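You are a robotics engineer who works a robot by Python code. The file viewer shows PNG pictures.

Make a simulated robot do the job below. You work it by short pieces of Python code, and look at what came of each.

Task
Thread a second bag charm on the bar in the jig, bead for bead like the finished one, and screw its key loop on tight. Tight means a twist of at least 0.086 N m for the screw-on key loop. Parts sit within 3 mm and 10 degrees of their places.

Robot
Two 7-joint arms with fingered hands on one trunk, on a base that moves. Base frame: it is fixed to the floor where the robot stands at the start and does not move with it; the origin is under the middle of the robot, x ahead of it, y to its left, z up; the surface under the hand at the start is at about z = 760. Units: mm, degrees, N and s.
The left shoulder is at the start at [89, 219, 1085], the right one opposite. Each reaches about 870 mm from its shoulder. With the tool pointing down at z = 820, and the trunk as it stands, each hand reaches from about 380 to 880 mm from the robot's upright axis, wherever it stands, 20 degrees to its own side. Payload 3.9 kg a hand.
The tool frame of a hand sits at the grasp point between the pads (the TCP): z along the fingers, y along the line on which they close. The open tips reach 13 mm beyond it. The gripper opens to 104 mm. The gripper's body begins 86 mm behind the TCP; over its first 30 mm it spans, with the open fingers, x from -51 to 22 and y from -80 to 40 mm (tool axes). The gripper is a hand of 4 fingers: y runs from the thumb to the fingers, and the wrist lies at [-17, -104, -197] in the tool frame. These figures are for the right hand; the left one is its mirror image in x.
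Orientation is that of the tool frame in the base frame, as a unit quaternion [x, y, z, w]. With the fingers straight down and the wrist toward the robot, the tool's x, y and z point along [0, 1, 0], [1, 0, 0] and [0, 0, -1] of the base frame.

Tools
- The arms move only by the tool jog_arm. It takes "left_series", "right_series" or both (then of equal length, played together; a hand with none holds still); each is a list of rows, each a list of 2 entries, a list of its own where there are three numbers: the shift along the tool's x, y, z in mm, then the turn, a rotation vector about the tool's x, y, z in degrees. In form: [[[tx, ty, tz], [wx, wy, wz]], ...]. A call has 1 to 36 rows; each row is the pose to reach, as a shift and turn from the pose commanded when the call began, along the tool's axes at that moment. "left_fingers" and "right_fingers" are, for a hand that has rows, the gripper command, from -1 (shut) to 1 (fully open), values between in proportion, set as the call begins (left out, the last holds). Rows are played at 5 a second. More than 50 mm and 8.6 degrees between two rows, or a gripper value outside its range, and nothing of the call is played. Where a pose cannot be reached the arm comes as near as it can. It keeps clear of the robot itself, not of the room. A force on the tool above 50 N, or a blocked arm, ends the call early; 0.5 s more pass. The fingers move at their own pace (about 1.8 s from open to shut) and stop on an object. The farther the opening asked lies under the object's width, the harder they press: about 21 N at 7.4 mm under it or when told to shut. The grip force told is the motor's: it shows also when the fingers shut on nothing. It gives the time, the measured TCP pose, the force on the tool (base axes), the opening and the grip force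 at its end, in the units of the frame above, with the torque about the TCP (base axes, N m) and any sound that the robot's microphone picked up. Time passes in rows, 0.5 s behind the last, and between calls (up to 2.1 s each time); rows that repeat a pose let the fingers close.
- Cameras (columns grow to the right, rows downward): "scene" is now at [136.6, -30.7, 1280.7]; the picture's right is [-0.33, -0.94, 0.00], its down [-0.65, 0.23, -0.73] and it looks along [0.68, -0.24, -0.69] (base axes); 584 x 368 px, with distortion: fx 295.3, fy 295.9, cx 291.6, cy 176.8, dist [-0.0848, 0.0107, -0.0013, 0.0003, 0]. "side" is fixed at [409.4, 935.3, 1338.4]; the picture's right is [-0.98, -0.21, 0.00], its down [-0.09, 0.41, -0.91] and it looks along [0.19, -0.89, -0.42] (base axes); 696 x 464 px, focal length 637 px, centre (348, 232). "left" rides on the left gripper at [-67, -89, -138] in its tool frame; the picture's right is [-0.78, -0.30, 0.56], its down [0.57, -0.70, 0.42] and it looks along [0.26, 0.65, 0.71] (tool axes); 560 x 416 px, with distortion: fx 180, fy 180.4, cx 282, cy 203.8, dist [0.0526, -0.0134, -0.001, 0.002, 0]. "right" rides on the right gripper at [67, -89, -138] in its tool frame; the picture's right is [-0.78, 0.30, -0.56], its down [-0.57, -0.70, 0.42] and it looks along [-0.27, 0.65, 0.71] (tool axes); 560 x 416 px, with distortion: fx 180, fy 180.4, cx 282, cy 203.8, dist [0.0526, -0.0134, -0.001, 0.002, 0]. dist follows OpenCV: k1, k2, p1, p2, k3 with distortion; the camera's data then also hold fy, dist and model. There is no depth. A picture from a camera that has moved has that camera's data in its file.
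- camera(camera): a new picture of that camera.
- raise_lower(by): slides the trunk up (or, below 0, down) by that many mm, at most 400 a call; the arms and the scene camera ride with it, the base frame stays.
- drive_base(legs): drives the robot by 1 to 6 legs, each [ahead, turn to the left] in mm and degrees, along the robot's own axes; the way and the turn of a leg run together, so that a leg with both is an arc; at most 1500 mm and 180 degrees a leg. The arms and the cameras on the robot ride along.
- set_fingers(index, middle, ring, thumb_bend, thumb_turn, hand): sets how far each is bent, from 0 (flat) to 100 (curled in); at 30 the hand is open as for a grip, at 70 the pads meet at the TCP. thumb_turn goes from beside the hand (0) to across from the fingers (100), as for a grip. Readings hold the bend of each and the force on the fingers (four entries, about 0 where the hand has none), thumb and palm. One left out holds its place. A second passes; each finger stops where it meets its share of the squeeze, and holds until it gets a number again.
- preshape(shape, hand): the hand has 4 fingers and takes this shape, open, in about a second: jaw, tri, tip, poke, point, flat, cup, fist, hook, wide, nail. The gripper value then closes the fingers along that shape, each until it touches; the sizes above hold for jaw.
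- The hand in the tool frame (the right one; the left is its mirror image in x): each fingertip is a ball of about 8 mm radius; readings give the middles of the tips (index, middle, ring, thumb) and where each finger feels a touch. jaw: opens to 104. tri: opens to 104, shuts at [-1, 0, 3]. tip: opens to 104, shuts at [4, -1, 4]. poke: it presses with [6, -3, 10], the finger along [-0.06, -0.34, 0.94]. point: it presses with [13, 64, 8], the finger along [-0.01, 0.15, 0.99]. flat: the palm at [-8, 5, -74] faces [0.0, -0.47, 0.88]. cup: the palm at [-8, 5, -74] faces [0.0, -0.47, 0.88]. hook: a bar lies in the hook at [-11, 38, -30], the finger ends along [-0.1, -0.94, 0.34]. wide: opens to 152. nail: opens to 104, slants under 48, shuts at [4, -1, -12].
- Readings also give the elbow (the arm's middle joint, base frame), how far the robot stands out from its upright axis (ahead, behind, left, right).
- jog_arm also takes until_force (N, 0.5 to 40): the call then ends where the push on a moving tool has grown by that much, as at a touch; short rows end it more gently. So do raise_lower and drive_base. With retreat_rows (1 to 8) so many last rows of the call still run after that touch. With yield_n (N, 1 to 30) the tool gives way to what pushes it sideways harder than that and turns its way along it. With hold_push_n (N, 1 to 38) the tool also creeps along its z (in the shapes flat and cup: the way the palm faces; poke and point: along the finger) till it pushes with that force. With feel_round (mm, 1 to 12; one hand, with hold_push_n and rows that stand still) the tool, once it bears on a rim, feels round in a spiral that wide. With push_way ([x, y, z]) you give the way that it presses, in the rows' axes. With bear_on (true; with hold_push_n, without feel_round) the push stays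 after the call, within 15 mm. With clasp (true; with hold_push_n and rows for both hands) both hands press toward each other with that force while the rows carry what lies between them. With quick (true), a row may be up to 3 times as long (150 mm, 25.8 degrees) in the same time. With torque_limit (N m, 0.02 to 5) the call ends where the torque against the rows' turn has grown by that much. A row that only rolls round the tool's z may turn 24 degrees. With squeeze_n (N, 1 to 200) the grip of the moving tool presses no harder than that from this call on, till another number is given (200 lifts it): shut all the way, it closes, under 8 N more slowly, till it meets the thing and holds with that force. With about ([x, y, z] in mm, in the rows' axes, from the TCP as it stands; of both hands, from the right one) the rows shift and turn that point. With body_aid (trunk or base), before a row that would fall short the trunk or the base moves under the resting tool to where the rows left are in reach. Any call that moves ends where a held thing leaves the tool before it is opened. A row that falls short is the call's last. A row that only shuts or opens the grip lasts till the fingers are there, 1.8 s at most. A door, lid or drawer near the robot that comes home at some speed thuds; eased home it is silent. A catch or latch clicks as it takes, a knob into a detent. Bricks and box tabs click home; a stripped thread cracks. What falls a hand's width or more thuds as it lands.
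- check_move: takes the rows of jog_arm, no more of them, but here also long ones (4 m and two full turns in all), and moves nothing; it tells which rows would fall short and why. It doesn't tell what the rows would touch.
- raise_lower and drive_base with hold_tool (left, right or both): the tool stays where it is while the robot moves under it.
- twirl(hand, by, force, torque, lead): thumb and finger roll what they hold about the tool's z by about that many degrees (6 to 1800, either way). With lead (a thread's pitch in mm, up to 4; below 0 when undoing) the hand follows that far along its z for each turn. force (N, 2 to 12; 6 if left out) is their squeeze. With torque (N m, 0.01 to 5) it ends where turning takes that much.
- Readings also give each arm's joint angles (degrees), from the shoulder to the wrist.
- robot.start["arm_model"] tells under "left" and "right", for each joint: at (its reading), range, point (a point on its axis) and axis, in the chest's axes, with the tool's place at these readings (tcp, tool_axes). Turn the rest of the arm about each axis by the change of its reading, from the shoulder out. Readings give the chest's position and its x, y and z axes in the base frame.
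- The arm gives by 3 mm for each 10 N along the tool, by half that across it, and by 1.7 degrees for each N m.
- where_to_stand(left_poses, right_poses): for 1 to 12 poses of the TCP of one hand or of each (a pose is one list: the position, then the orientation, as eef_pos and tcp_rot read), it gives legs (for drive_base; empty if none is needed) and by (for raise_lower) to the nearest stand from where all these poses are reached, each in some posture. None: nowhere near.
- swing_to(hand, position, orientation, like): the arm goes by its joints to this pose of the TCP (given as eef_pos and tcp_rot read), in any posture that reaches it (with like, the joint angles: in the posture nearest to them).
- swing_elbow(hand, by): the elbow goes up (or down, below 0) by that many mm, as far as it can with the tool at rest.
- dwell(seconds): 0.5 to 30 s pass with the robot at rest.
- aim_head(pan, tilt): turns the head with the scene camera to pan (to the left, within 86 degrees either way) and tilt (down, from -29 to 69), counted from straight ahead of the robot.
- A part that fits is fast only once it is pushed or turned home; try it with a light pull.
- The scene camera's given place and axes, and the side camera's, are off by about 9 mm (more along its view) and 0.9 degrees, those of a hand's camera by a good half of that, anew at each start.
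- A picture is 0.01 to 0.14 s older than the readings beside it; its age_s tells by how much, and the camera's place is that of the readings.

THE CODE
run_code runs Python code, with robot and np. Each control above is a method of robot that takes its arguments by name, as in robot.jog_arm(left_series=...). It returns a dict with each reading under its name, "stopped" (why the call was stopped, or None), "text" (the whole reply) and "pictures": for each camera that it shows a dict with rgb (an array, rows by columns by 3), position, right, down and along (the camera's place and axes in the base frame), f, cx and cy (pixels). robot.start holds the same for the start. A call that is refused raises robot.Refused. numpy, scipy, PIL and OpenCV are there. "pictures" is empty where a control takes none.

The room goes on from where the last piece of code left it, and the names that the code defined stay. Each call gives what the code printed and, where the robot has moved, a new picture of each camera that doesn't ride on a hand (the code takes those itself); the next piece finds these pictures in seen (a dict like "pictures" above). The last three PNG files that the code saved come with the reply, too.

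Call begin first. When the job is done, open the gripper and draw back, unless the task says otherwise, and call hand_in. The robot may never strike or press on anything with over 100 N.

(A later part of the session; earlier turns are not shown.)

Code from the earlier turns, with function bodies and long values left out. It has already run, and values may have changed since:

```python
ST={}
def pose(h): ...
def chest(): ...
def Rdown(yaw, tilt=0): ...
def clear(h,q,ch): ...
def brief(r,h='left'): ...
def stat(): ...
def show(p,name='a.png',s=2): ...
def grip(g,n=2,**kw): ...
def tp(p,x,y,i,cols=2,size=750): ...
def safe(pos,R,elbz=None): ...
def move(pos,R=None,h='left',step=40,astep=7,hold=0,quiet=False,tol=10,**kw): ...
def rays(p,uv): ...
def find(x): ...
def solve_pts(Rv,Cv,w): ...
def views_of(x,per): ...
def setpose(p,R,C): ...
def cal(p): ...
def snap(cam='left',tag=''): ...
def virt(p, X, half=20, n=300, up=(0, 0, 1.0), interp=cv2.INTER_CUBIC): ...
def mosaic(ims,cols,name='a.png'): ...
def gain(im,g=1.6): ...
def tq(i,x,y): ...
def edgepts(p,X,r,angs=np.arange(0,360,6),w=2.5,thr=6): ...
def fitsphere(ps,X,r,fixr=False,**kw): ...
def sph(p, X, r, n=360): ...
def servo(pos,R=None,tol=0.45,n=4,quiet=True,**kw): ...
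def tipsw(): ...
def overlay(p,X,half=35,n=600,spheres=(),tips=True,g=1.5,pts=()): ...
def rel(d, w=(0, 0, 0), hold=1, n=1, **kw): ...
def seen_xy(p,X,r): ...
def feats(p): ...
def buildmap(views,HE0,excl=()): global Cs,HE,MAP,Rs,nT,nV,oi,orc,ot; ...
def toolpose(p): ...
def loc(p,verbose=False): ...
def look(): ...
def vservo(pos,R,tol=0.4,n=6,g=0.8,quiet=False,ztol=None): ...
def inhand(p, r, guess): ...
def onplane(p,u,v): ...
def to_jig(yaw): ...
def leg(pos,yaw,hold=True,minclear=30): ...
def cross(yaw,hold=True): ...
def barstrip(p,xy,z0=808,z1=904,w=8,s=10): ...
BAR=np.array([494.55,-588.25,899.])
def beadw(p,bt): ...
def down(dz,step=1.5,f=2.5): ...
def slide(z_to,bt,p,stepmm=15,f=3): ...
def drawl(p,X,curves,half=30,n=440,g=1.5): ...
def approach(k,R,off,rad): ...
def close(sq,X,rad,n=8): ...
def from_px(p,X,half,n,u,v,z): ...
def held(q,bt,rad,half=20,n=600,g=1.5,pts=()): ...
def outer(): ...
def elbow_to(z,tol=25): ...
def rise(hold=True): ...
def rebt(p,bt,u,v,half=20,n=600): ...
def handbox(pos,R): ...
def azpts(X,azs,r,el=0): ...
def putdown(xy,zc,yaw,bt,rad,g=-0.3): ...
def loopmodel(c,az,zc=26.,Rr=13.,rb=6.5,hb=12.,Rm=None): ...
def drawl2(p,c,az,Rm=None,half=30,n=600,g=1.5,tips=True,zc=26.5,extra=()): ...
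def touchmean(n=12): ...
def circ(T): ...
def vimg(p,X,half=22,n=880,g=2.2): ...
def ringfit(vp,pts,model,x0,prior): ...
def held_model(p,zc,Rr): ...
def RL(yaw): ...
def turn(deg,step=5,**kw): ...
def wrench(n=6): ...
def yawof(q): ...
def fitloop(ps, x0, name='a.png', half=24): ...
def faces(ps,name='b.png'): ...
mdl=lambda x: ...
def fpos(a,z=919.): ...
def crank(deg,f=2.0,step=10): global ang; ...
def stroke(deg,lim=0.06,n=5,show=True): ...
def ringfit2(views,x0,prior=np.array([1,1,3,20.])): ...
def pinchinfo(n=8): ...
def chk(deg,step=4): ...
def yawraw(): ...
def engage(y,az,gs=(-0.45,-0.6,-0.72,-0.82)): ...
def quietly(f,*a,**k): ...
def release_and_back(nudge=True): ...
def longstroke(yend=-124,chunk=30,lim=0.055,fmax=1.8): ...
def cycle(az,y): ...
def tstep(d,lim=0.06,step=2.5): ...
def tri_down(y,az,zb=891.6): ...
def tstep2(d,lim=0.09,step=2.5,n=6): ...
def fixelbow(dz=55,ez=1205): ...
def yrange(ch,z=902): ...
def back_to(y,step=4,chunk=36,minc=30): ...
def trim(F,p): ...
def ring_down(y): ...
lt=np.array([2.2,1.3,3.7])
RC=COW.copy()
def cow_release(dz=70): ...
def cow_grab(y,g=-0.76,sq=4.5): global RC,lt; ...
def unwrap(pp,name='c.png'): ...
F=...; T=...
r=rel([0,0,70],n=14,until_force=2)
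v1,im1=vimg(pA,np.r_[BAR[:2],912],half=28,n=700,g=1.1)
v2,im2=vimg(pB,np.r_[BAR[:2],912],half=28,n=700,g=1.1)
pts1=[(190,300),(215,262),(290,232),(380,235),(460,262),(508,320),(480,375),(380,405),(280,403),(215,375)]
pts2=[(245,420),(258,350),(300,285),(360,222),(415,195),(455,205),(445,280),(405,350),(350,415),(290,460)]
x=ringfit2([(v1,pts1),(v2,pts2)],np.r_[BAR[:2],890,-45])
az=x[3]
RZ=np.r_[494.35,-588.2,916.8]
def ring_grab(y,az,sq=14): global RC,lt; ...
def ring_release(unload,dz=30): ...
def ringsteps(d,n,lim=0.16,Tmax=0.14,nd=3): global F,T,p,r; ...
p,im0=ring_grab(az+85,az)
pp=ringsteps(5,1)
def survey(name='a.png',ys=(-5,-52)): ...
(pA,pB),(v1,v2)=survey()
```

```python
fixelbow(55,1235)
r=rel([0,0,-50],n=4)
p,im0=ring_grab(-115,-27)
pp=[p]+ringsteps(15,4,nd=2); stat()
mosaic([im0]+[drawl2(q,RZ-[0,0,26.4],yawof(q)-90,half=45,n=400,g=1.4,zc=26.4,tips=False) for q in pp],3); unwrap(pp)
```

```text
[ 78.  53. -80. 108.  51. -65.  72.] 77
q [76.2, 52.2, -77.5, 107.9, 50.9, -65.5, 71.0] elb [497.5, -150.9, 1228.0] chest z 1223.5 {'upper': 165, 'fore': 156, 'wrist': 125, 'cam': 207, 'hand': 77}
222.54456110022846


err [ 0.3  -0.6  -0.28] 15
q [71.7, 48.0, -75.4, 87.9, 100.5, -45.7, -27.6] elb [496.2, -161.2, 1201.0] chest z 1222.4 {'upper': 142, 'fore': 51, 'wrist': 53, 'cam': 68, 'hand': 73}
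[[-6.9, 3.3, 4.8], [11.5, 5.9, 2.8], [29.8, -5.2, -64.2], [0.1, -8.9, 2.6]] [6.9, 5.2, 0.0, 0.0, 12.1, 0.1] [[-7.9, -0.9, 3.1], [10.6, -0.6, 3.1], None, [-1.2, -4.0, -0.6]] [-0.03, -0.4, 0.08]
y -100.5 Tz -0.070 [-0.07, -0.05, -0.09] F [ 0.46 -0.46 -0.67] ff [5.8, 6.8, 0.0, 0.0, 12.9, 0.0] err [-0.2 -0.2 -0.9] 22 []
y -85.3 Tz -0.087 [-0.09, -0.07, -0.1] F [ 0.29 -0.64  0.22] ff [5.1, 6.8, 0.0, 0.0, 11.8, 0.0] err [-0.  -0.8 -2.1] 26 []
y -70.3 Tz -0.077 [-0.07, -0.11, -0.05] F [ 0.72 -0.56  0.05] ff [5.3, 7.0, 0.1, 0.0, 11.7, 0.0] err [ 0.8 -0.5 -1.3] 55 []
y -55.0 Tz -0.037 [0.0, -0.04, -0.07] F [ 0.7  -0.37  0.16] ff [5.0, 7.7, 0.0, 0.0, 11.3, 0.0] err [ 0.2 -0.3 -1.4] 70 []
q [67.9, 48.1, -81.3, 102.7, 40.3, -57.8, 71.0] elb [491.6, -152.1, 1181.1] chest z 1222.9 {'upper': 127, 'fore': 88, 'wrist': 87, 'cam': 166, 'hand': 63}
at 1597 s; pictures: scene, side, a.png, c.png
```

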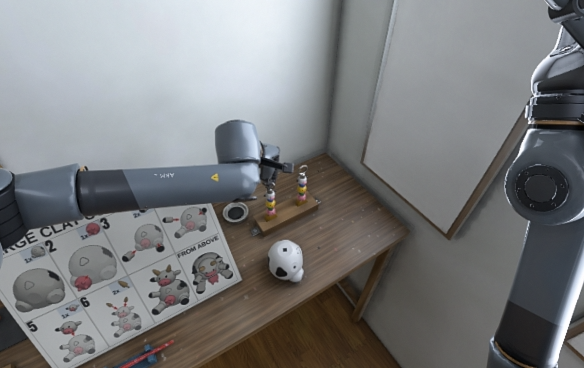

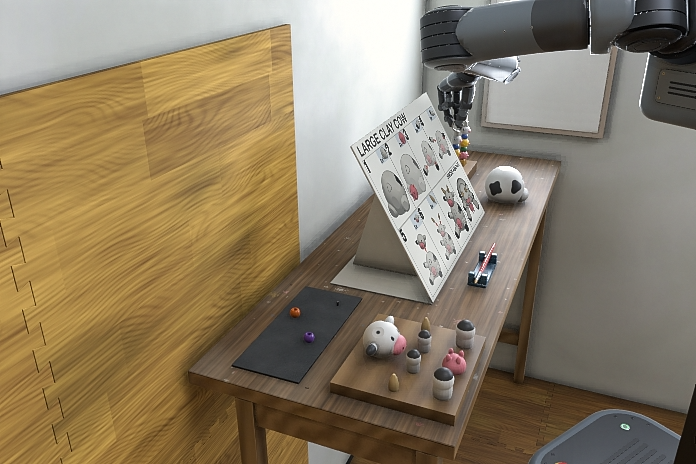

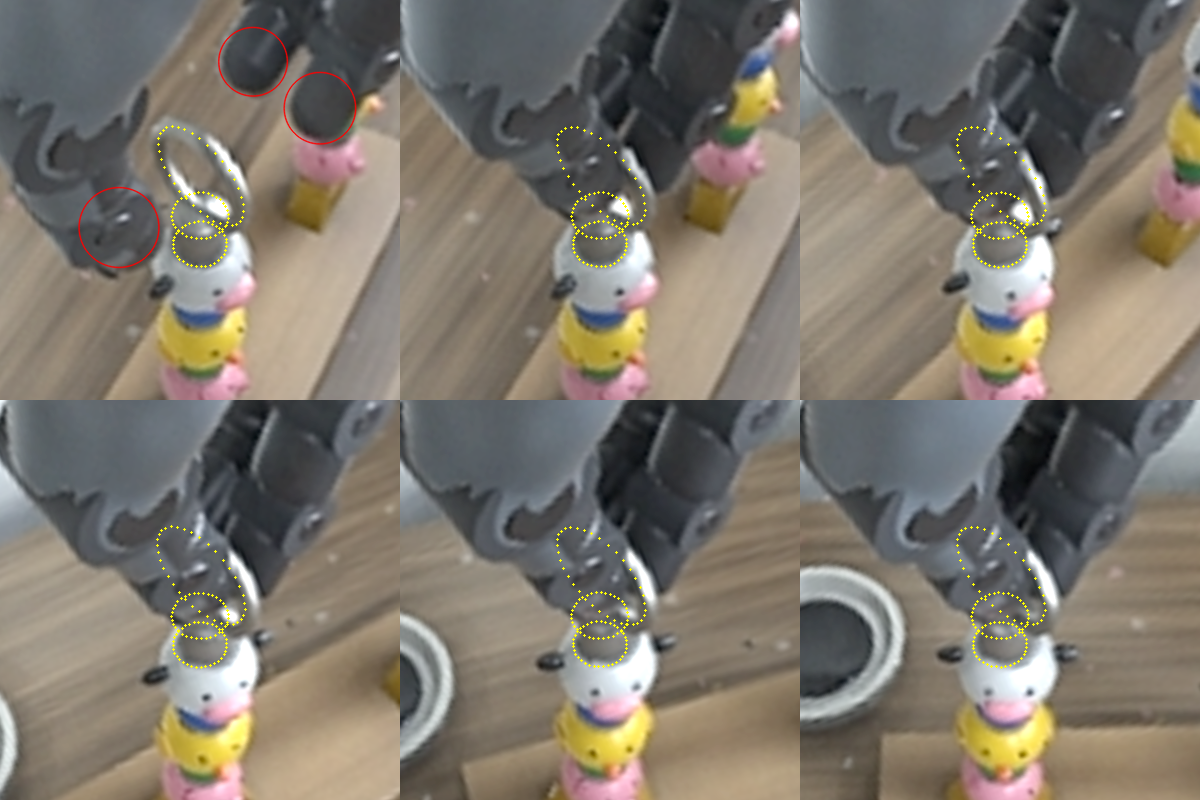

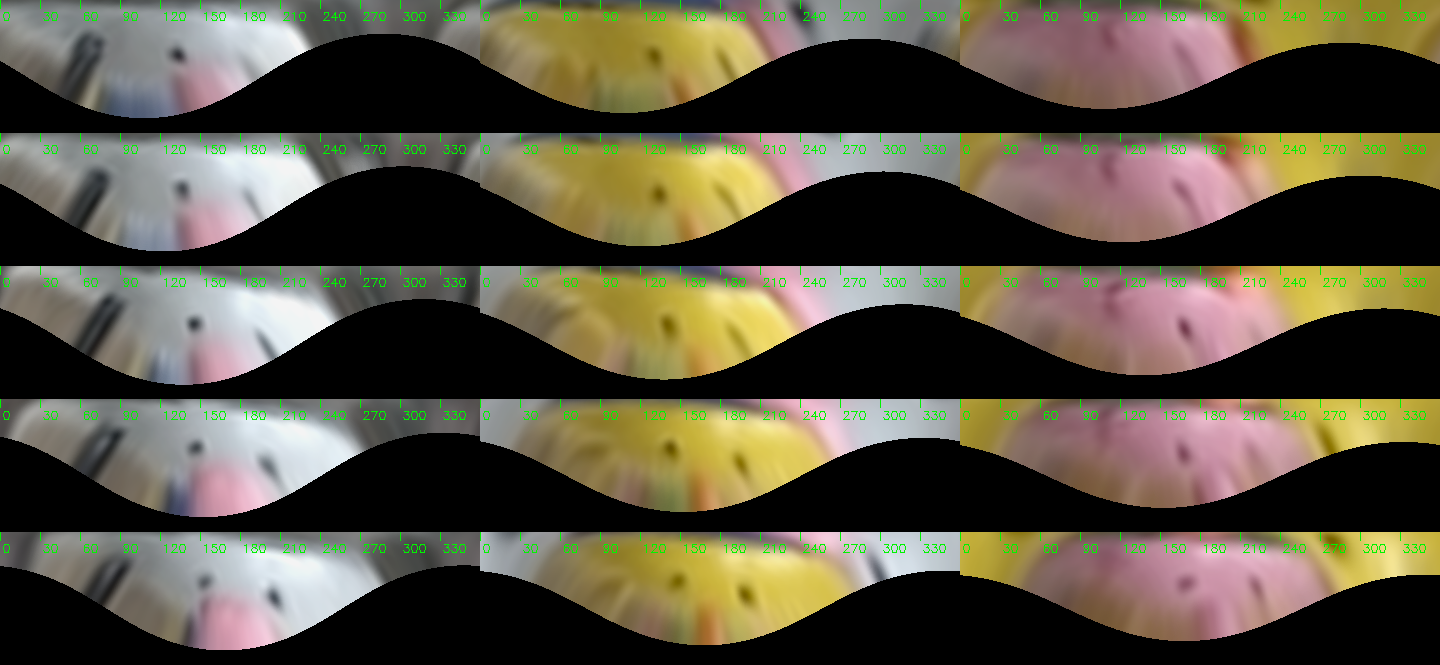

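```python
pp=ringsteps(20,5,nd=2); stat()
ring_release(-6,32)
(pA,pB),(v1,v2)=survey(ys=(5,-35)); stat()
```

```text
y -35.3 Tz -0.063 [-0.06, -0.09, -0.04] F [ 0.72 -0.09  0.08] ff [4.7, 7.6, 0.1, 0.0, 11.7, 0.1] err [ 0.5 -0.2 -2.2] 86 []
y -15.1 Tz -0.037 [-0.08, -0.01, -0.02] F [ 1.02 -0.1   0.33] ff [5.4, 7.6, 0.0, 0.0, 12.0, 0.0] err [-0.1  0.7 -1. ] 89 []
y 5.0 Tz -0.057 [-0.05, -0.07, -0.05] F [0.36 0.22 0.41] ff [5.0, 7.2, 0.0, 0.0, 10.7, 0.0] err [ 0.9  1.1 -2.5] 57 []
y 24.9 Tz -0.040 [-0.04, -0.05, -0.03] F [0.1  0.46 0.18] ff [4.7, 7.0, 0.1, 0.0, 11.5, 0.1] err [-0.8  0.8 -1.9] 29 []
y 44.7 Tz -0.007 [-0.02, -0.03, 0.03] F [ 0.37  0.7  -0.02] ff [5.6, 6.5, 0.1, 0.0, 10.3, 0.0] err [-1.   0.6 -1. ] 16 []
q [72.1, 12.6, -70.7, 62.0, 51.5, -115.4, 144.0] elb [403.3, -299.8, 1143.9] chest z 1222.5 {'upper': 149, 'fore': 123, 'wrist': 131, 'cam': 231, 'hand': 66}
yaw 39.2 t 1616.5 stop None | pos [497.6, -588.4, 926.8] F [0.0, 0.5, 0.7] T [0.08, -0.06, 0.02] open 0.1 grip 13.8
["left joints allow a turn about the tool's z of: [210.0, -30.0]"]


q [78.2, 46.1, -87.4, 103.9, 44.4, -71.1, 93.1] elb [491.5, -180.2, 1220.8] chest z 1223.1 {'upper': 159, 'fore': 130, 'wrist': 109, 'cam': 205, 'hand': 81}
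at 1627 s; pictures: scene, side, a.png, c.png
```

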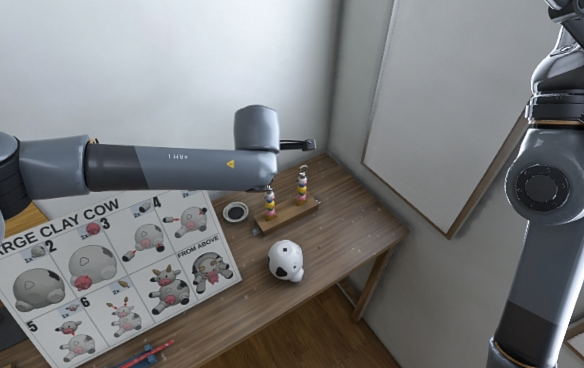

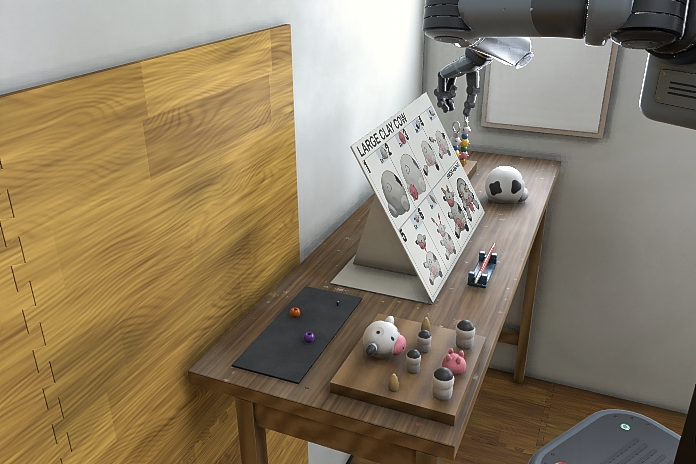

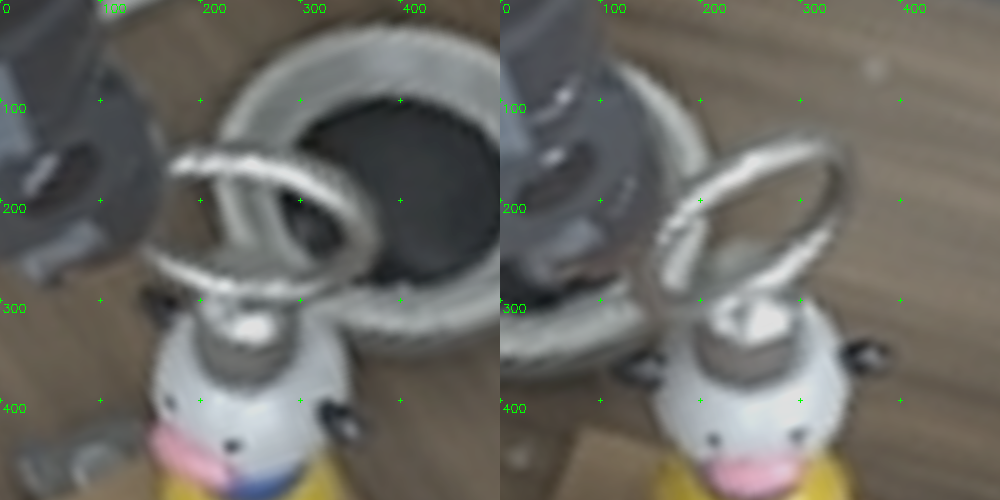

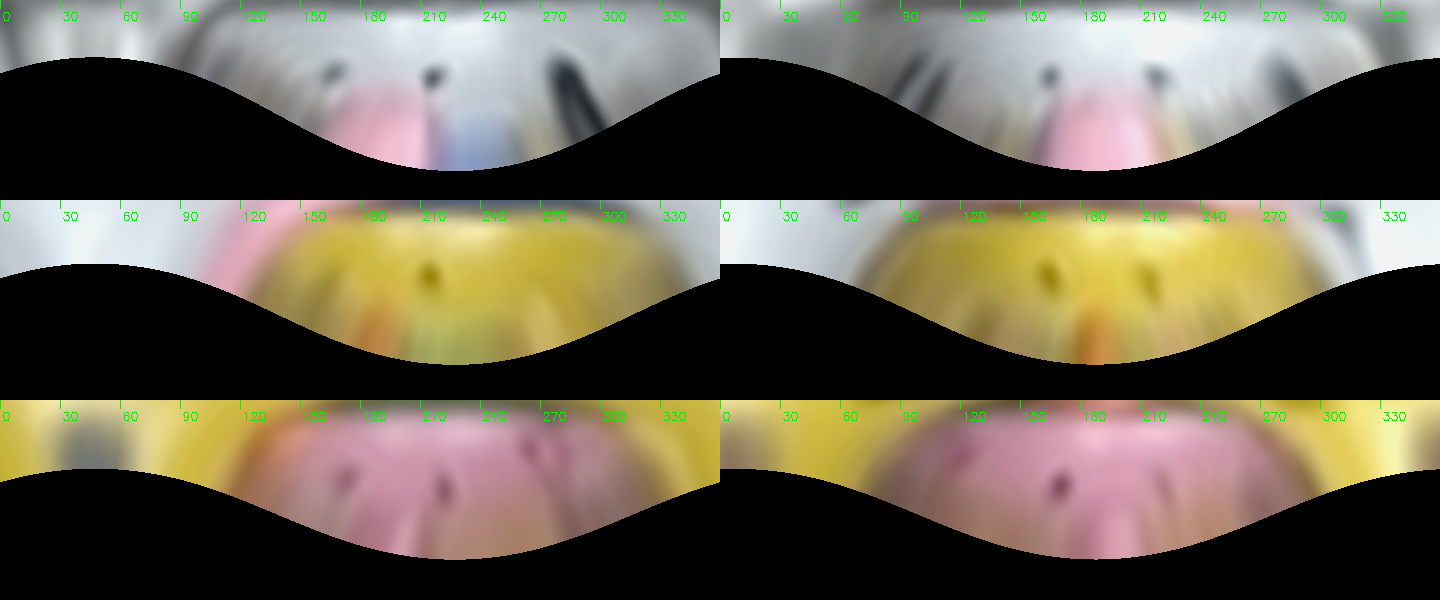

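```python
COW=np.r_[494.35,-588.2,880.0]
p=cow_grab(-22,g=-0.7,sq=3.5); pp=[p]
for k in range(5):
    r,p,T,F=tstep2(16,lim=0.1,step=2,n=2); pp.append(p); print('    ',ST['left_fingertips'],ST.get('left_touch'))
    if r['stopped'] or np.linalg.norm(F)>2.0 or abs(T)>0.1 or abs((beadw(p,lt)-RC)[2])>2.5: break
    trim(F,p)
unwrap(pp); mosaic([overlay(q,np.r_[BAR[:2],875],55,400,g=1.5,tips=False) for q in pp],3); stat()
```

```text
vservo 1 nin 69 err [-0.46  0.47  0.19] [-0.05  0.19  0.16] F [0.0, 0.1, -0.1] ff [0.1, 0.0, 0.0, 0.0, 0.1, 0.1]
q [73.5, 37.6, -91.8, 95.2, 39.7, -74.6, 107.1] elb [477.9, -210.8, 1182.8] chest z 1223.1 {'upper': 132, 'fore': 96, 'wrist': 102, 'cam': 197, 'hand': 85}
20.4 [[-8.2, 17.2, 4.0], [11.4, 18.8, 3.8], [30.1, -5.6, -59.8], [0.1, -17.4, 2.7]] [1.2, 1.6, 0.0, 0.1, 3.0, 0.0] [[-10.6, 10.5, 0.6], [9.9, 12.5, 4.4], None, [0.6, -12.1, 5.0]] [-0.34, -0.11, 0.6]
y -6.1 Tz -0.017 [0.01, -0.02, -0.04] F [-0.04  0.26  0.36] ff [0.7, 0.2, 0.0, 0.1, 0.9, 0.1] err [-0.4 -0.4  1.1] 63 []
     [[-8.0, 14.7, 4.4], [11.2, 16.2, 3.5], [29.9, -6.7, -54.4], [-0.3, -15.8, 3.4]] [[-3.7, 12.1, 5.6], None, None, [-1.4, -10.7, 4.7]]
y 9.9 Tz 0.013 [0.03, -0.01, 0.02] F [-0.08 -0.22  0.26] ff [0.2, 0.2, 0.0, 0.0, 0.6, 0.0] err [ 0.4 -0.3  0.4] 37 []
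     [[-8.0, 14.7, 4.4], [11.2, 16.2, 3.5], [29.9, -6.7, -54.4], [-1.4, -15.9, 2.6]] [None, None, None, [1.2, -10.8, 5.6]]
y 25.7 Tz -0.010 [-0.01, -0.02, 0.0] F [-0.03 -0.4   0.6 ] ff [0.3, 0.3, 0.0, 0.0, 0.7, 0.1] err [-0.4  0.3  0.2] 20 []
     [[-8.0, 14.7, 4.4], [11.2, 16.2, 3.5], [29.9, -6.7, -54.4], [-1.4, -15.9, 2.6]] [[-5.6, 11.2, 4.4], [9.4, 12.5, 4.3], None, [0.6, -10.6, 5.9]]
y 41.8 Tz 0.010 [0.01, 0.01, 0.01] F [-0.32 -0.44  1.55] ff [0.1, 0.1, 0.0, 0.1, 0.1, 0.0] err [-0.2  0.2  1.2] 13 []
     [[-8.5, 16.3, 3.7], [11.1, 16.9, 4.3], [29.9, -6.7, -54.4], [0.0, -16.4, 3.3]] [[-5.6, 11.2, 4.4], [9.4, 12.5, 4.3], None, [0.6, -10.6, 5.9]]
y 57.8 Tz -0.007 [-0.01, -0.02, 0.01] F [ 0.05 -0.36  1.37] ff [0.0, 0.0, 0.0, 0.0, 0.0, 0.0] err [-0.8 -0.7  0.9] 11 []
     [[-6.9, 14.7, 3.3], [11.1, 16.9, 4.3], [29.9, -6.7, -54.4], [0.0, -16.4, 3.3]] [[-5.6, 11.2, 4.4], [9.4, 12.5, 4.3], None, [0.6, -10.6, 5.9]]
q [75.0, 4.0, -76.6, 43.5, 60.8, -109.5, 151.9] elb [369.2, -332.8, 1152.2] chest z 1223.5 {'upper': 176, 'fore': 130, 'wrist': 132, 'cam': 225, 'hand': 74}
at 1655 s; pictures: scene, side, c.png, a.png
```

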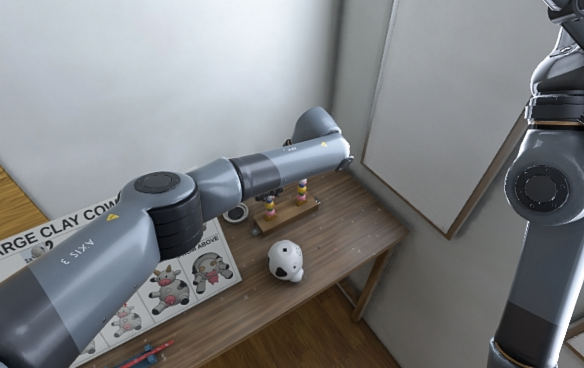

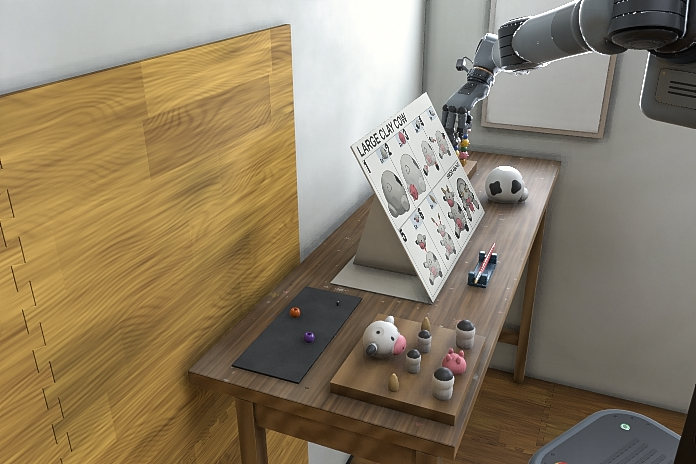

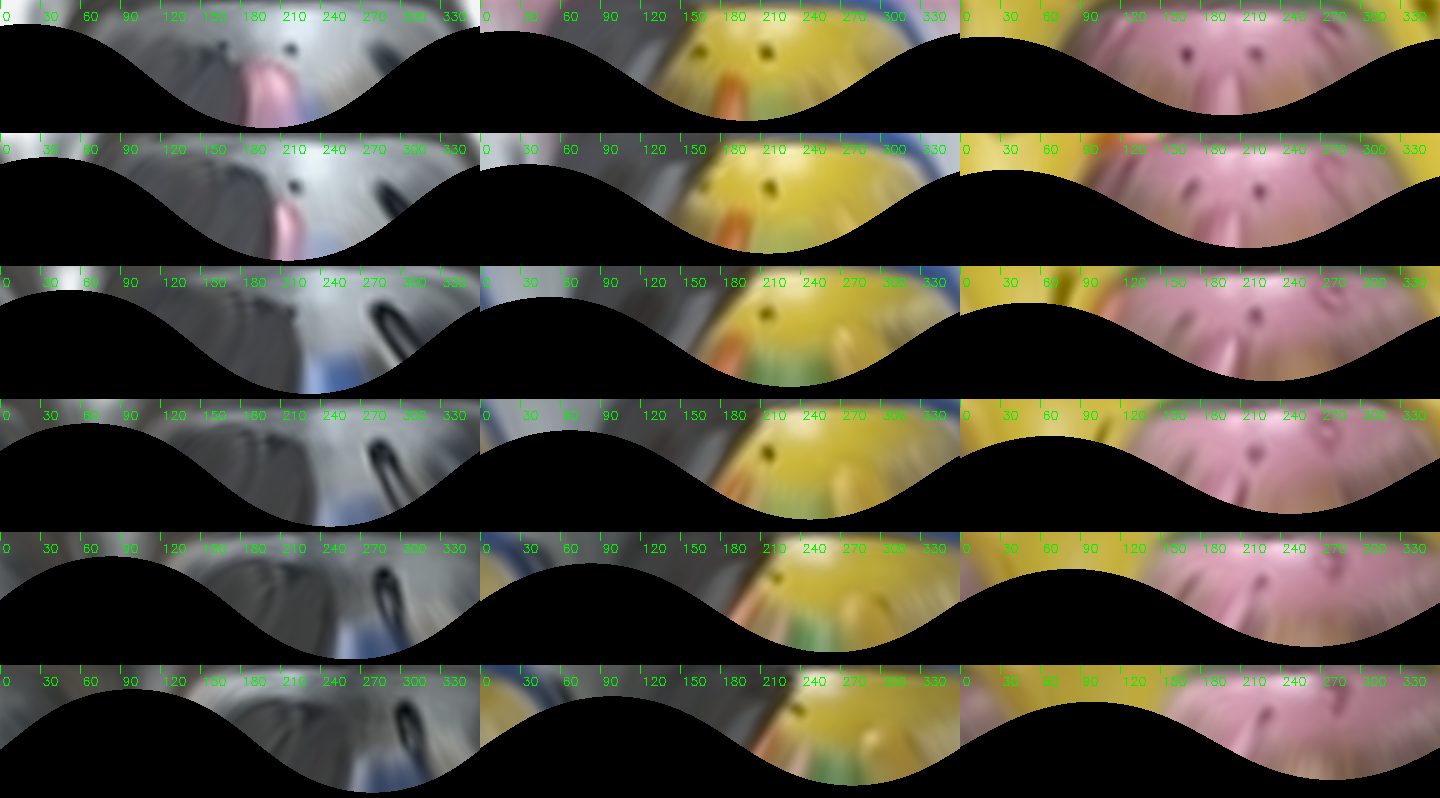

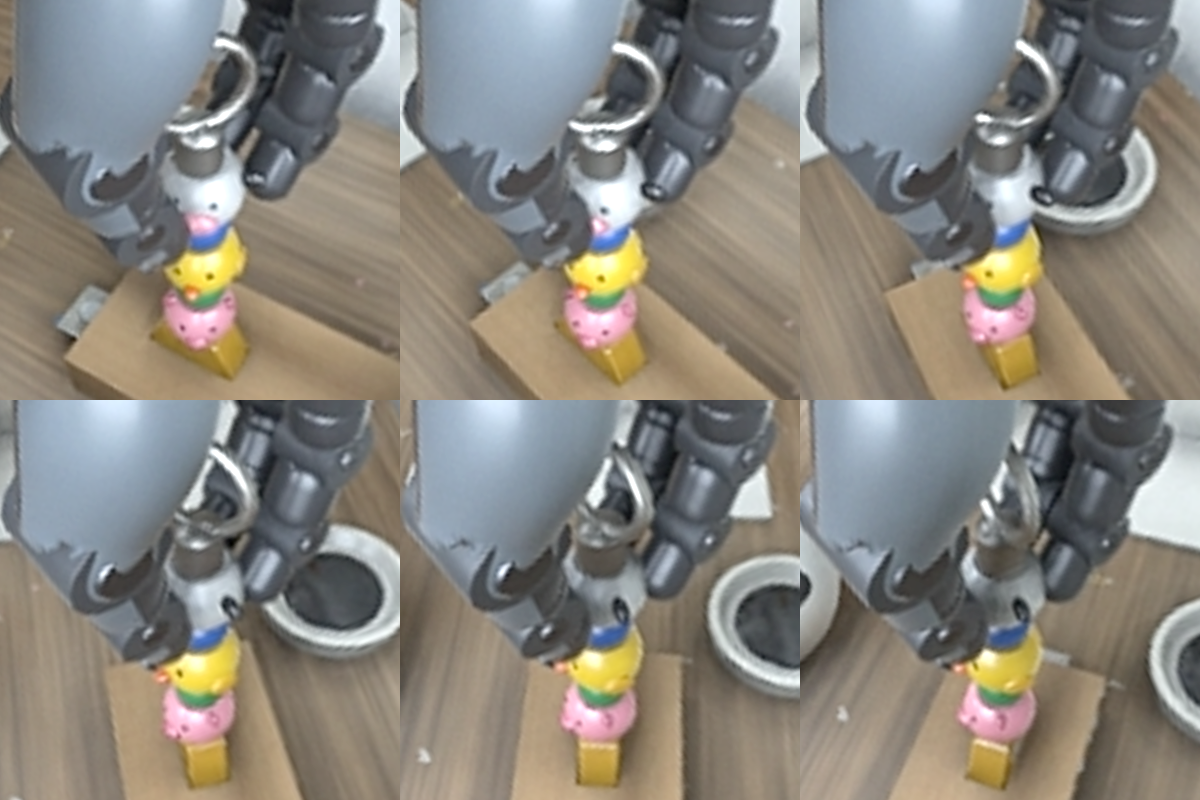

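```python
r=turn(-4,step=2)
for g in (-0.45,-0.05):
    for i in range(2):
        r=grip(g,4,squeeze_n=3)
        if not r['stopped']: break
print(r['left_opening'],r['left_finger forces'],r['left_mean force'])
quietly(back_to,5,3)
R=Rdown(5); p=vservo(COW-R.apply(lt),R,tol=0.5,ztol=0.6,n=4); pp=[p]
for g_ in (-0.5,-0.64): r=grip(g_,4,squeeze_n=3)
r=grip(-0.8,7,squeeze_n=3); print(r['left_opening'],r['left_fingertips'],r['left_finger forces'],r.get('left_touch'),r['left_mean force'])
for k in range(4):
    r,p,T,F=tstep2(14,lim=0.1,step=2,n=2); pp.append(p); print('    ',ST['left_fingertips'],r.get('left_touch'))
    if r['stopped'] or np.linalg.norm(F)>2.0 or abs(T)>0.1 or abs((beadw(p,lt)-RC)[2])>2.5: break
    trim(F,p)
unwrap(pp); mosaic([overlay(q,np.r_[BAR[:2],875],55,400,g=1.5,tips=False) for q in pp],3); stat()
```

```text
yaw 54.1 t 1658.2 stop None | pos [495.7, -592.4, 885.0] F [0.1, 0.2, 0.9] T [0.02, -0.01, 0.01] open 15.7 grip 0.0
["left joints allow a turn about the tool's z of: [140.0, -10.0]"]
47.1 [0.1, 0.0, 0.0, 0.0, 0.0, 0.1] [0.17, -0.05, -0.15]

vservo 0 nin 35 err [-0.26  0.2   0.24] [-0.16  0.17 -0.07] F [-0.2, 0.6, -0.1] ff [0.0, 0.0, 0.1, 0.0, 0.0, 0.0]
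17.3 [[-7.5, 17.7, 4.2], [10.4, 17.6, 3.8], [29.3, -6.4, -58.7], [0.0, -15.7, 3.0]] [1.1, 2.0, 0.0, 0.1, 2.8, 0.1] [[-4.7, 13.0, 4.3], [7.7, 13.9, 4.0], None, [-0.4, -9.4, 4.1]] [-0.03, 0.39, 1.52]
y 19.1 Tz 0.007 [0.01, 0.01, 0.0] F [-0.52 -0.92  2.76] ff [1.2, 3.0, 0.1, 0.0, 3.7, 0.1] err [-0.   0.2  0.6] 19 []
     [[-8.1, 16.1, 4.5], [10.4, 17.6, 3.8], [30.0, -6.8, -59.9], [-0.4, -17.6, 2.8]] [[-3.7, 13.3, 4.1], [9.1, 13.0, 2.8], None, [2.5, -11.2, 3.4]]
q [73.7, 22.5, -85.5, 77.3, 51.9, -98.3, 133.1] elb [434.3, -267.5, 1159.3] chest z 1220.9 {'upper': 135, 'fore': 109, 'wrist': 121, 'cam': 228, 'hand': 73}
at 1675 s; pictures: scene, side, c.png, a.png
```

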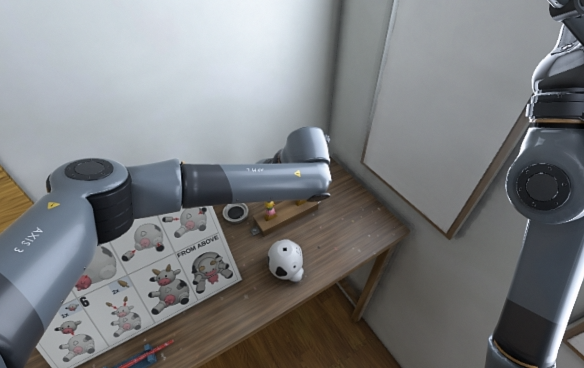

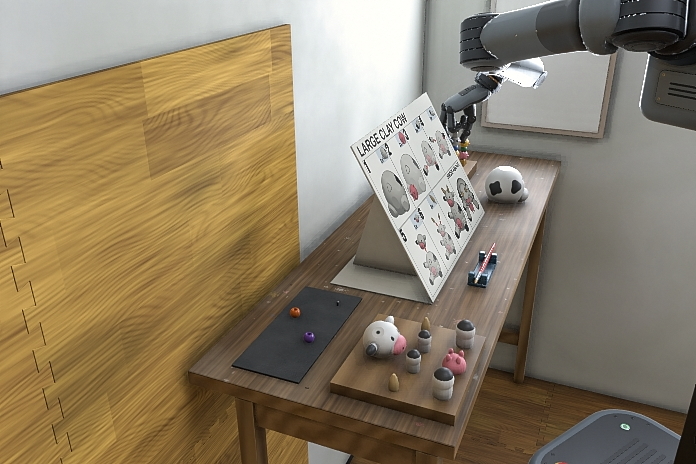

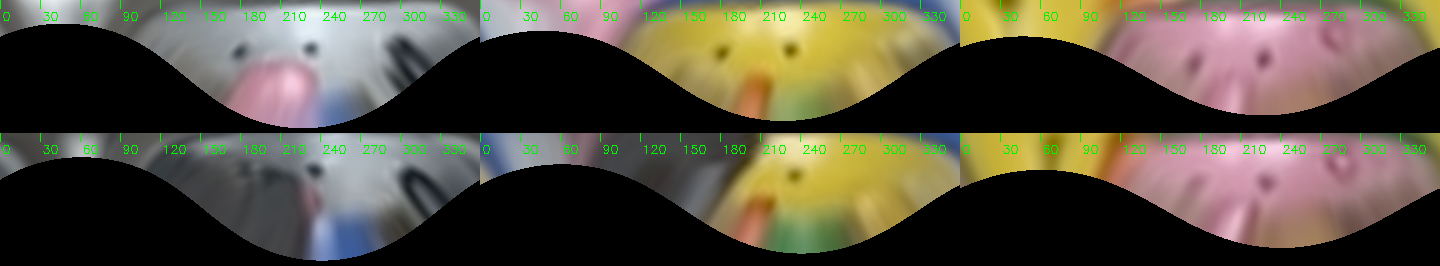

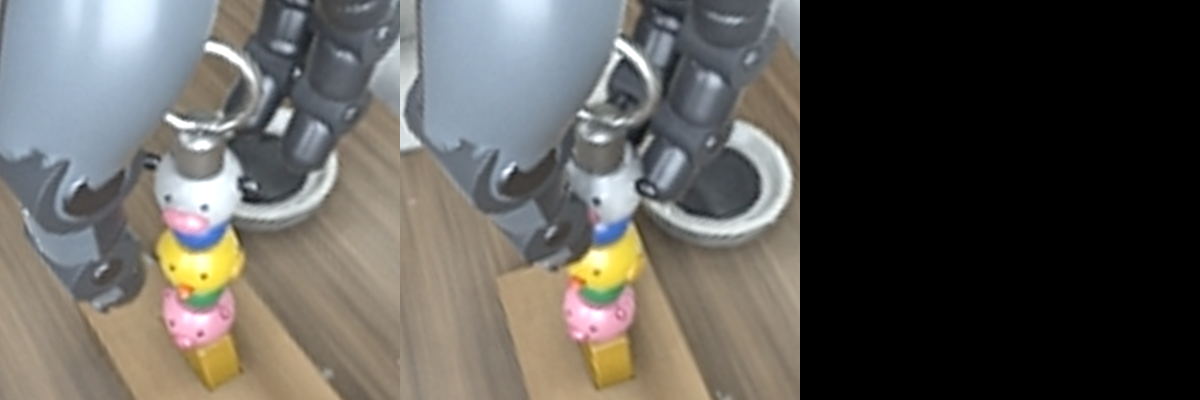

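```python
cow_release(72)
(pA,pB),(v1,v2)=survey(ys=(5,-40)); stat()
```

```text
yaw 15.1 t 1675.6 stop None | pos [495.0, -591.2, 883.7] F [0.7, -0.9, 3.4] T [0.0, 0.02, 0.04] open 15.2 grip 3.5
["left joints allow a turn about the tool's z of: [100.0, -50.0]"]


q [76.1, 47.3, -85.7, 104.6, 43.8, -67.9, 88.1] elb [495.2, -171.3, 1215.2] chest z 1222.9 {'upper': 153, 'fore': 123, 'wrist': 106, 'cam': 198, 'hand': 76}
at 1687 s; pictures: scene, side, a.png, c.png
```

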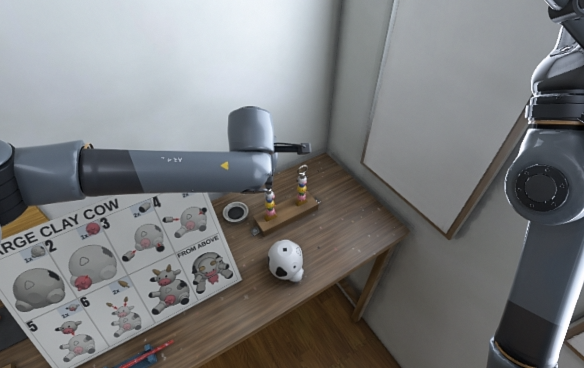

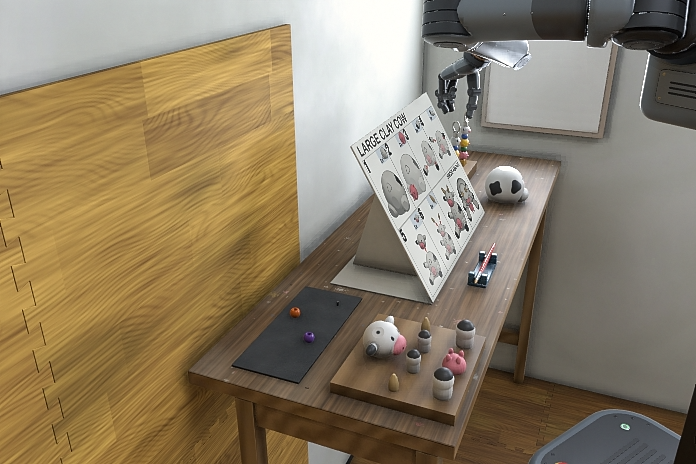

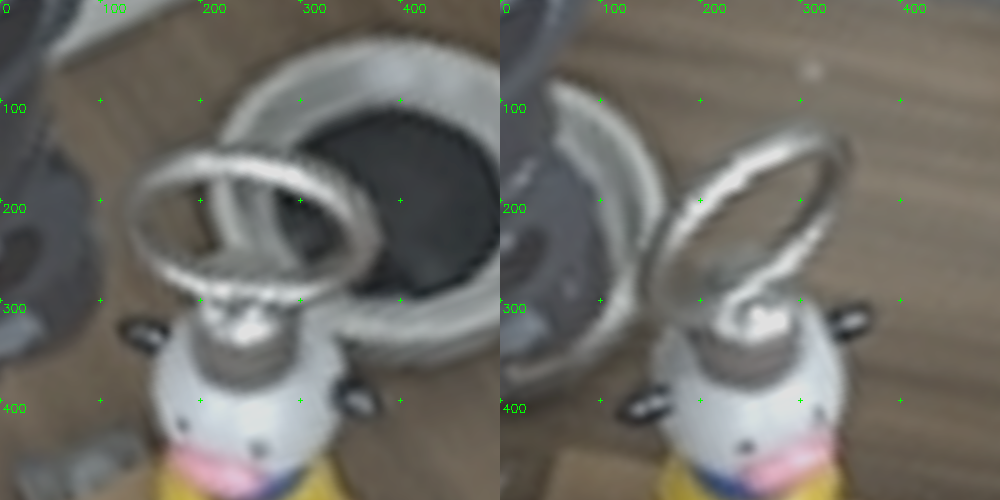

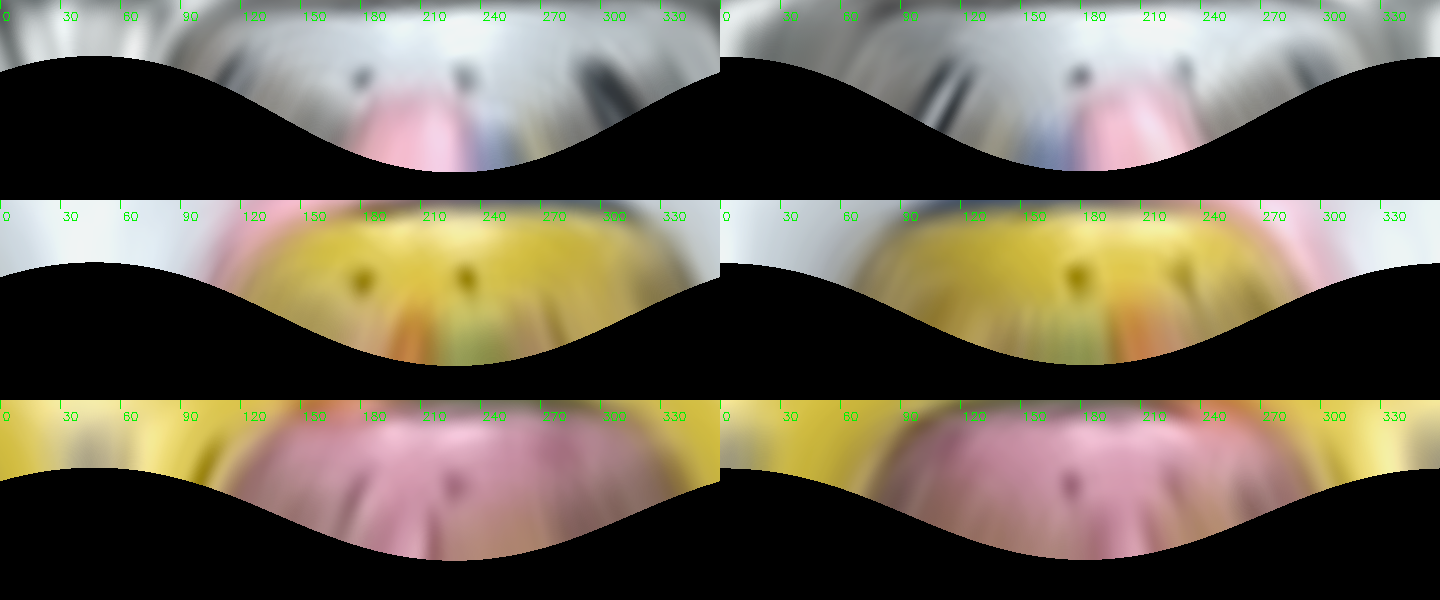

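```python
RZ=np.r_[494.35,-588.2,917.2]
p,im0=quietly(ring_grab,36,-50,sq=9)
pp=ringsteps(15.5,2,nd=1)
ring_release(-4,32)
quietly(back_to,-52); fixelbow(55,1235); r=rel([0,0,-50],n=4)
p,im1=quietly(ring_grab,-115,-27,sq=9)
pp=ringsteps(20,7,nd=1); stat()
mosaic([im0,im1]+[drawl2(q,RZ-[0,0,26.4],yawof(q)-90,half=45,n=400,g=1.4,zc=26.4,tips=False) for q in pp[::2]],3)
```

```text
err [-0.41  0.8   0.08] 20
q [79.2, 19.8, -83.5, 71.2, 63.1, -106.7, 144.0] elb [427.1, -290.3, 1186.8] chest z 1224.7 {'upper': 158, 'fore': 131, 'wrist': 129, 'cam': 232, 'hand': 66}
[[-7.3, 5.4, 4.1], [11.5, 6.0, 3.0], [30.8, -4.8, -63.9], [0.4, -9.9, 2.7]] [5.8, 2.8, 0.1, 0.0, 8.4, 0.1] [[-8.8, 0.0, 3.5], [11.1, -1.0, 3.5], None, [0.3, -4.6, 0.2]] [0.09, 0.14, -0.07]
y 51.6 Tz -0.010 [-0.02, 0.0] F [ 0.25  0.4  -0.3 ] ff [3.3, 3.1, 0.0, 0.0, 6.4, 0.0] err [-0.8 -0.1 -0.3] 19 []
y 67.2 Tz -0.025 [-0.01, -0.04] F [ 0.16  0.12 -0.55] ff [3.0, 3.3, 0.0, 0.0, 6.4, 0.1] err [-1.3  0.3 -0.4] 10 []
yaw 63.0 t 1710.4 stop None | pos [496.6, -586.2, 926.5] F [0.4, 0.5, 0.3] T [0.04, -0.04, 0.02] open 0.0 grip 6.3
["left joints allow a turn about the tool's z of: [150.0, -10.0]"]

[ 78.  52. -80. 108.  51. -64.  72.] 78
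q [76.2, 52.1, -77.5, 108.0, 50.8, -65.3, 70.9] elb [499.0, -150.9, 1227.0] chest z 1222.9 {'upper': 164, 'fore': 155, 'wrist': 126, 'cam': 208, 'hand': 79}
222.7573741596775
vservo 1 nin 16 err [-0.34  0.29 -0.2 ] [ 0.07 -0.26  0.15] F [-0.2, -0.1, -0.5] ff [0.1, 0.0, 0.0, 0.0, 0.0, 0.0]
q [71.6, 47.8, -74.7, 87.4, 101.0, -46.6, -28.0] elb [491.7, -161.9, 1199.2] chest z 1221.7 {'upper': 141, 'fore': 52, 'wrist': 54, 'cam': 68, 'hand': 74}
[[-7.1, 3.1, 4.6], [10.7, 5.1, 3.7], [30.0, -3.6, -64.2], [0.1, -10.8, 3.3]] [4.9, 3.7, 0.0, 0.0, 8.5, 0.0] [[-8.5, -2.0, 3.5], [11.1, -0.6, 4.0], None, [0.1, -4.9, -0.1]] [0.06, -0.45, 0.19]
y -95.0 Tz -0.020 [-0.01, -0.03] F [ 0.08 -0.28 -0.7 ] ff [4.3, 4.6, 0.0, 0.0, 8.7, 0.1] err [ 1.1 -0.4  1.5] 25 []
y -75.0 Tz -0.030 [-0.03, -0.03] F [ 0.5  -0.45  0.14] ff [4.1, 4.9, 0.1, 0.0, 8.7, 0.0] err [0.  0.4 0.1] 36 []
y -55.0 Tz -0.025 [-0.03, -0.02] F [0.19 0.01 0.1 ] ff [4.2, 4.8, 0.0, 0.1, 8.5, 0.1] err [ 0.9  0.3 -0.5] 69 []
y -34.9 Tz -0.045 [-0.03, -0.06] F [ 0.42  0.07 -0.21] ff [4.2, 4.7, 0.0, 0.1, 8.5, 0.0] err [0.8 0.7 0.2] 94 []
y -14.8 Tz -0.010 [-0.02, 0.0] F [0.01 0.04 0.29] ff [4.6, 4.8, 0.0, 0.0, 8.8, 0.1] err [ 0.9 -0.4 -0. ] 87 []
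y 5.0 Tz -0.040 [-0.03, -0.05] F [ 0.56 -0.09  0.15] ff [4.2, 4.7, 0.1, 0.1, 8.5, 0.0] err [-0.4  0.5  0.1] 63 []
y 24.9 Tz -0.050 [-0.06, -0.04] F [ 0.21 -0.11  0.33] ff [4.1, 4.4, 0.1, 0.0, 8.2, 0.0] err [-0.3  0.6 -0.5] 27 []
q [70.8, 21.2, -74.4, 76.9, 47.2, -108.7, 132.0] elb [431.6, -269.3, 1146.9] chest z 1220.9 {'upper': 130, 'fore': 116, 'wrist': 127, 'cam': 233, 'hand': 70}
at 1762 s; pictures: scene, side, a.png
```

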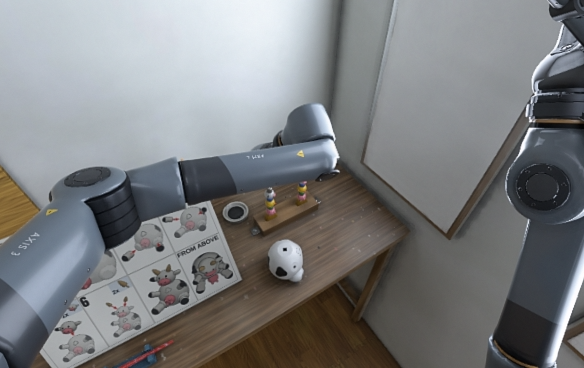

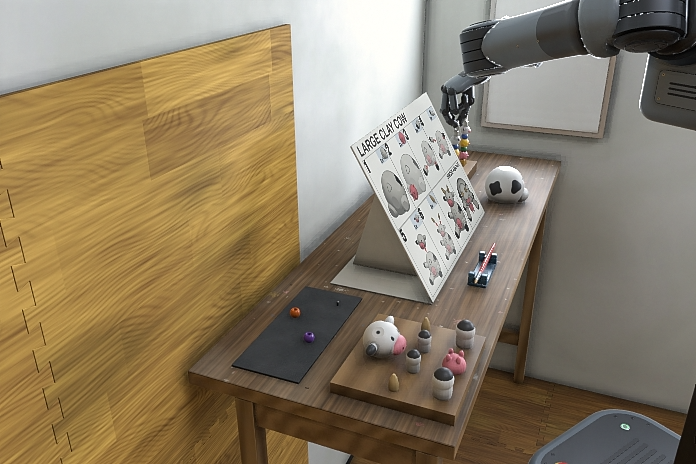

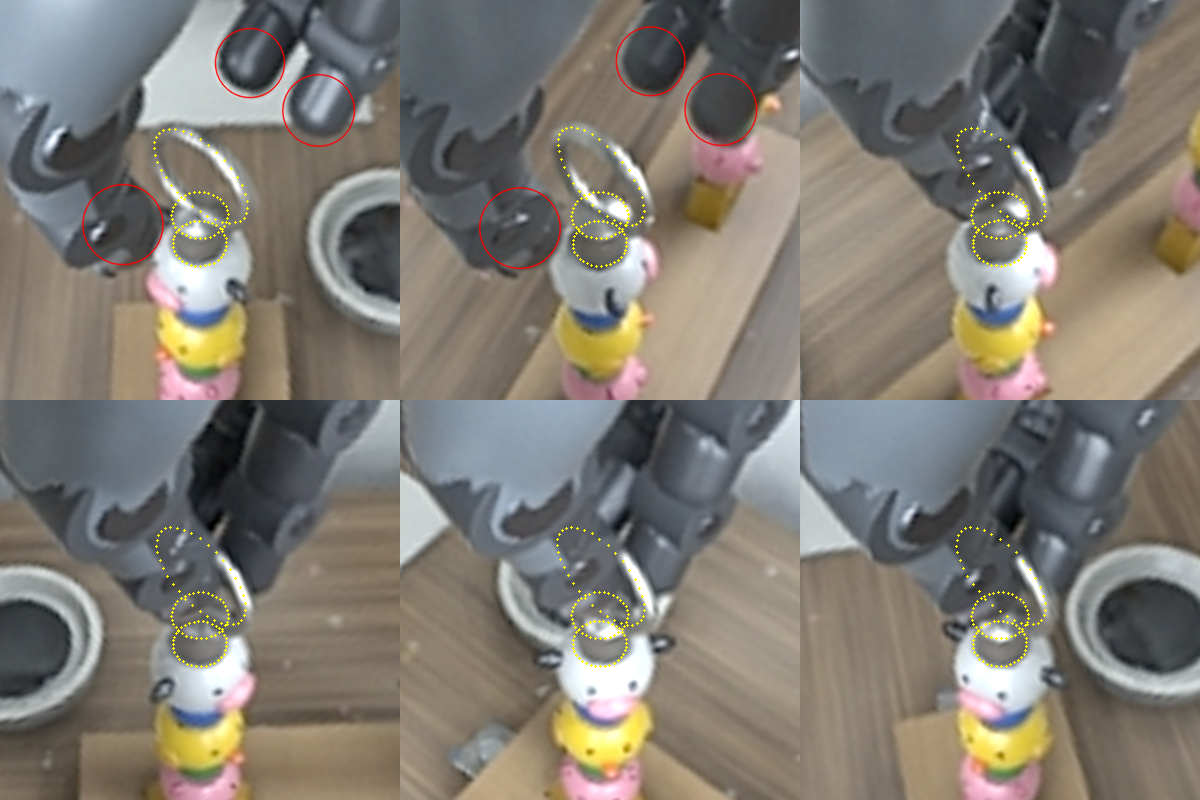

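```python
ring_release(-3,32)
(pA,pB),(v1,v2)=survey(ys=(5,-40)); stat()
```

```text
yaw 22.3 t 1763.1 stop None | pos [498.1, -588.9, 927.7] F [0.4, -0.4, -0.2] T [0.01, -0.01, 0.02] open 0.3 grip 8.8
["left joints allow a turn about the tool's z of: [190.0, -50.0]"]


q [71.2, 46.0, -78.9, 104.0, 42.0, -71.9, 83.6] elb [488.9, -168.4, 1191.6] chest z 1221.1 {'upper': 135, 'fore': 122, 'wrist': 108, 'cam': 200, 'hand': 77}
at 1772 s; pictures: scene, side, a.png, c.png
```

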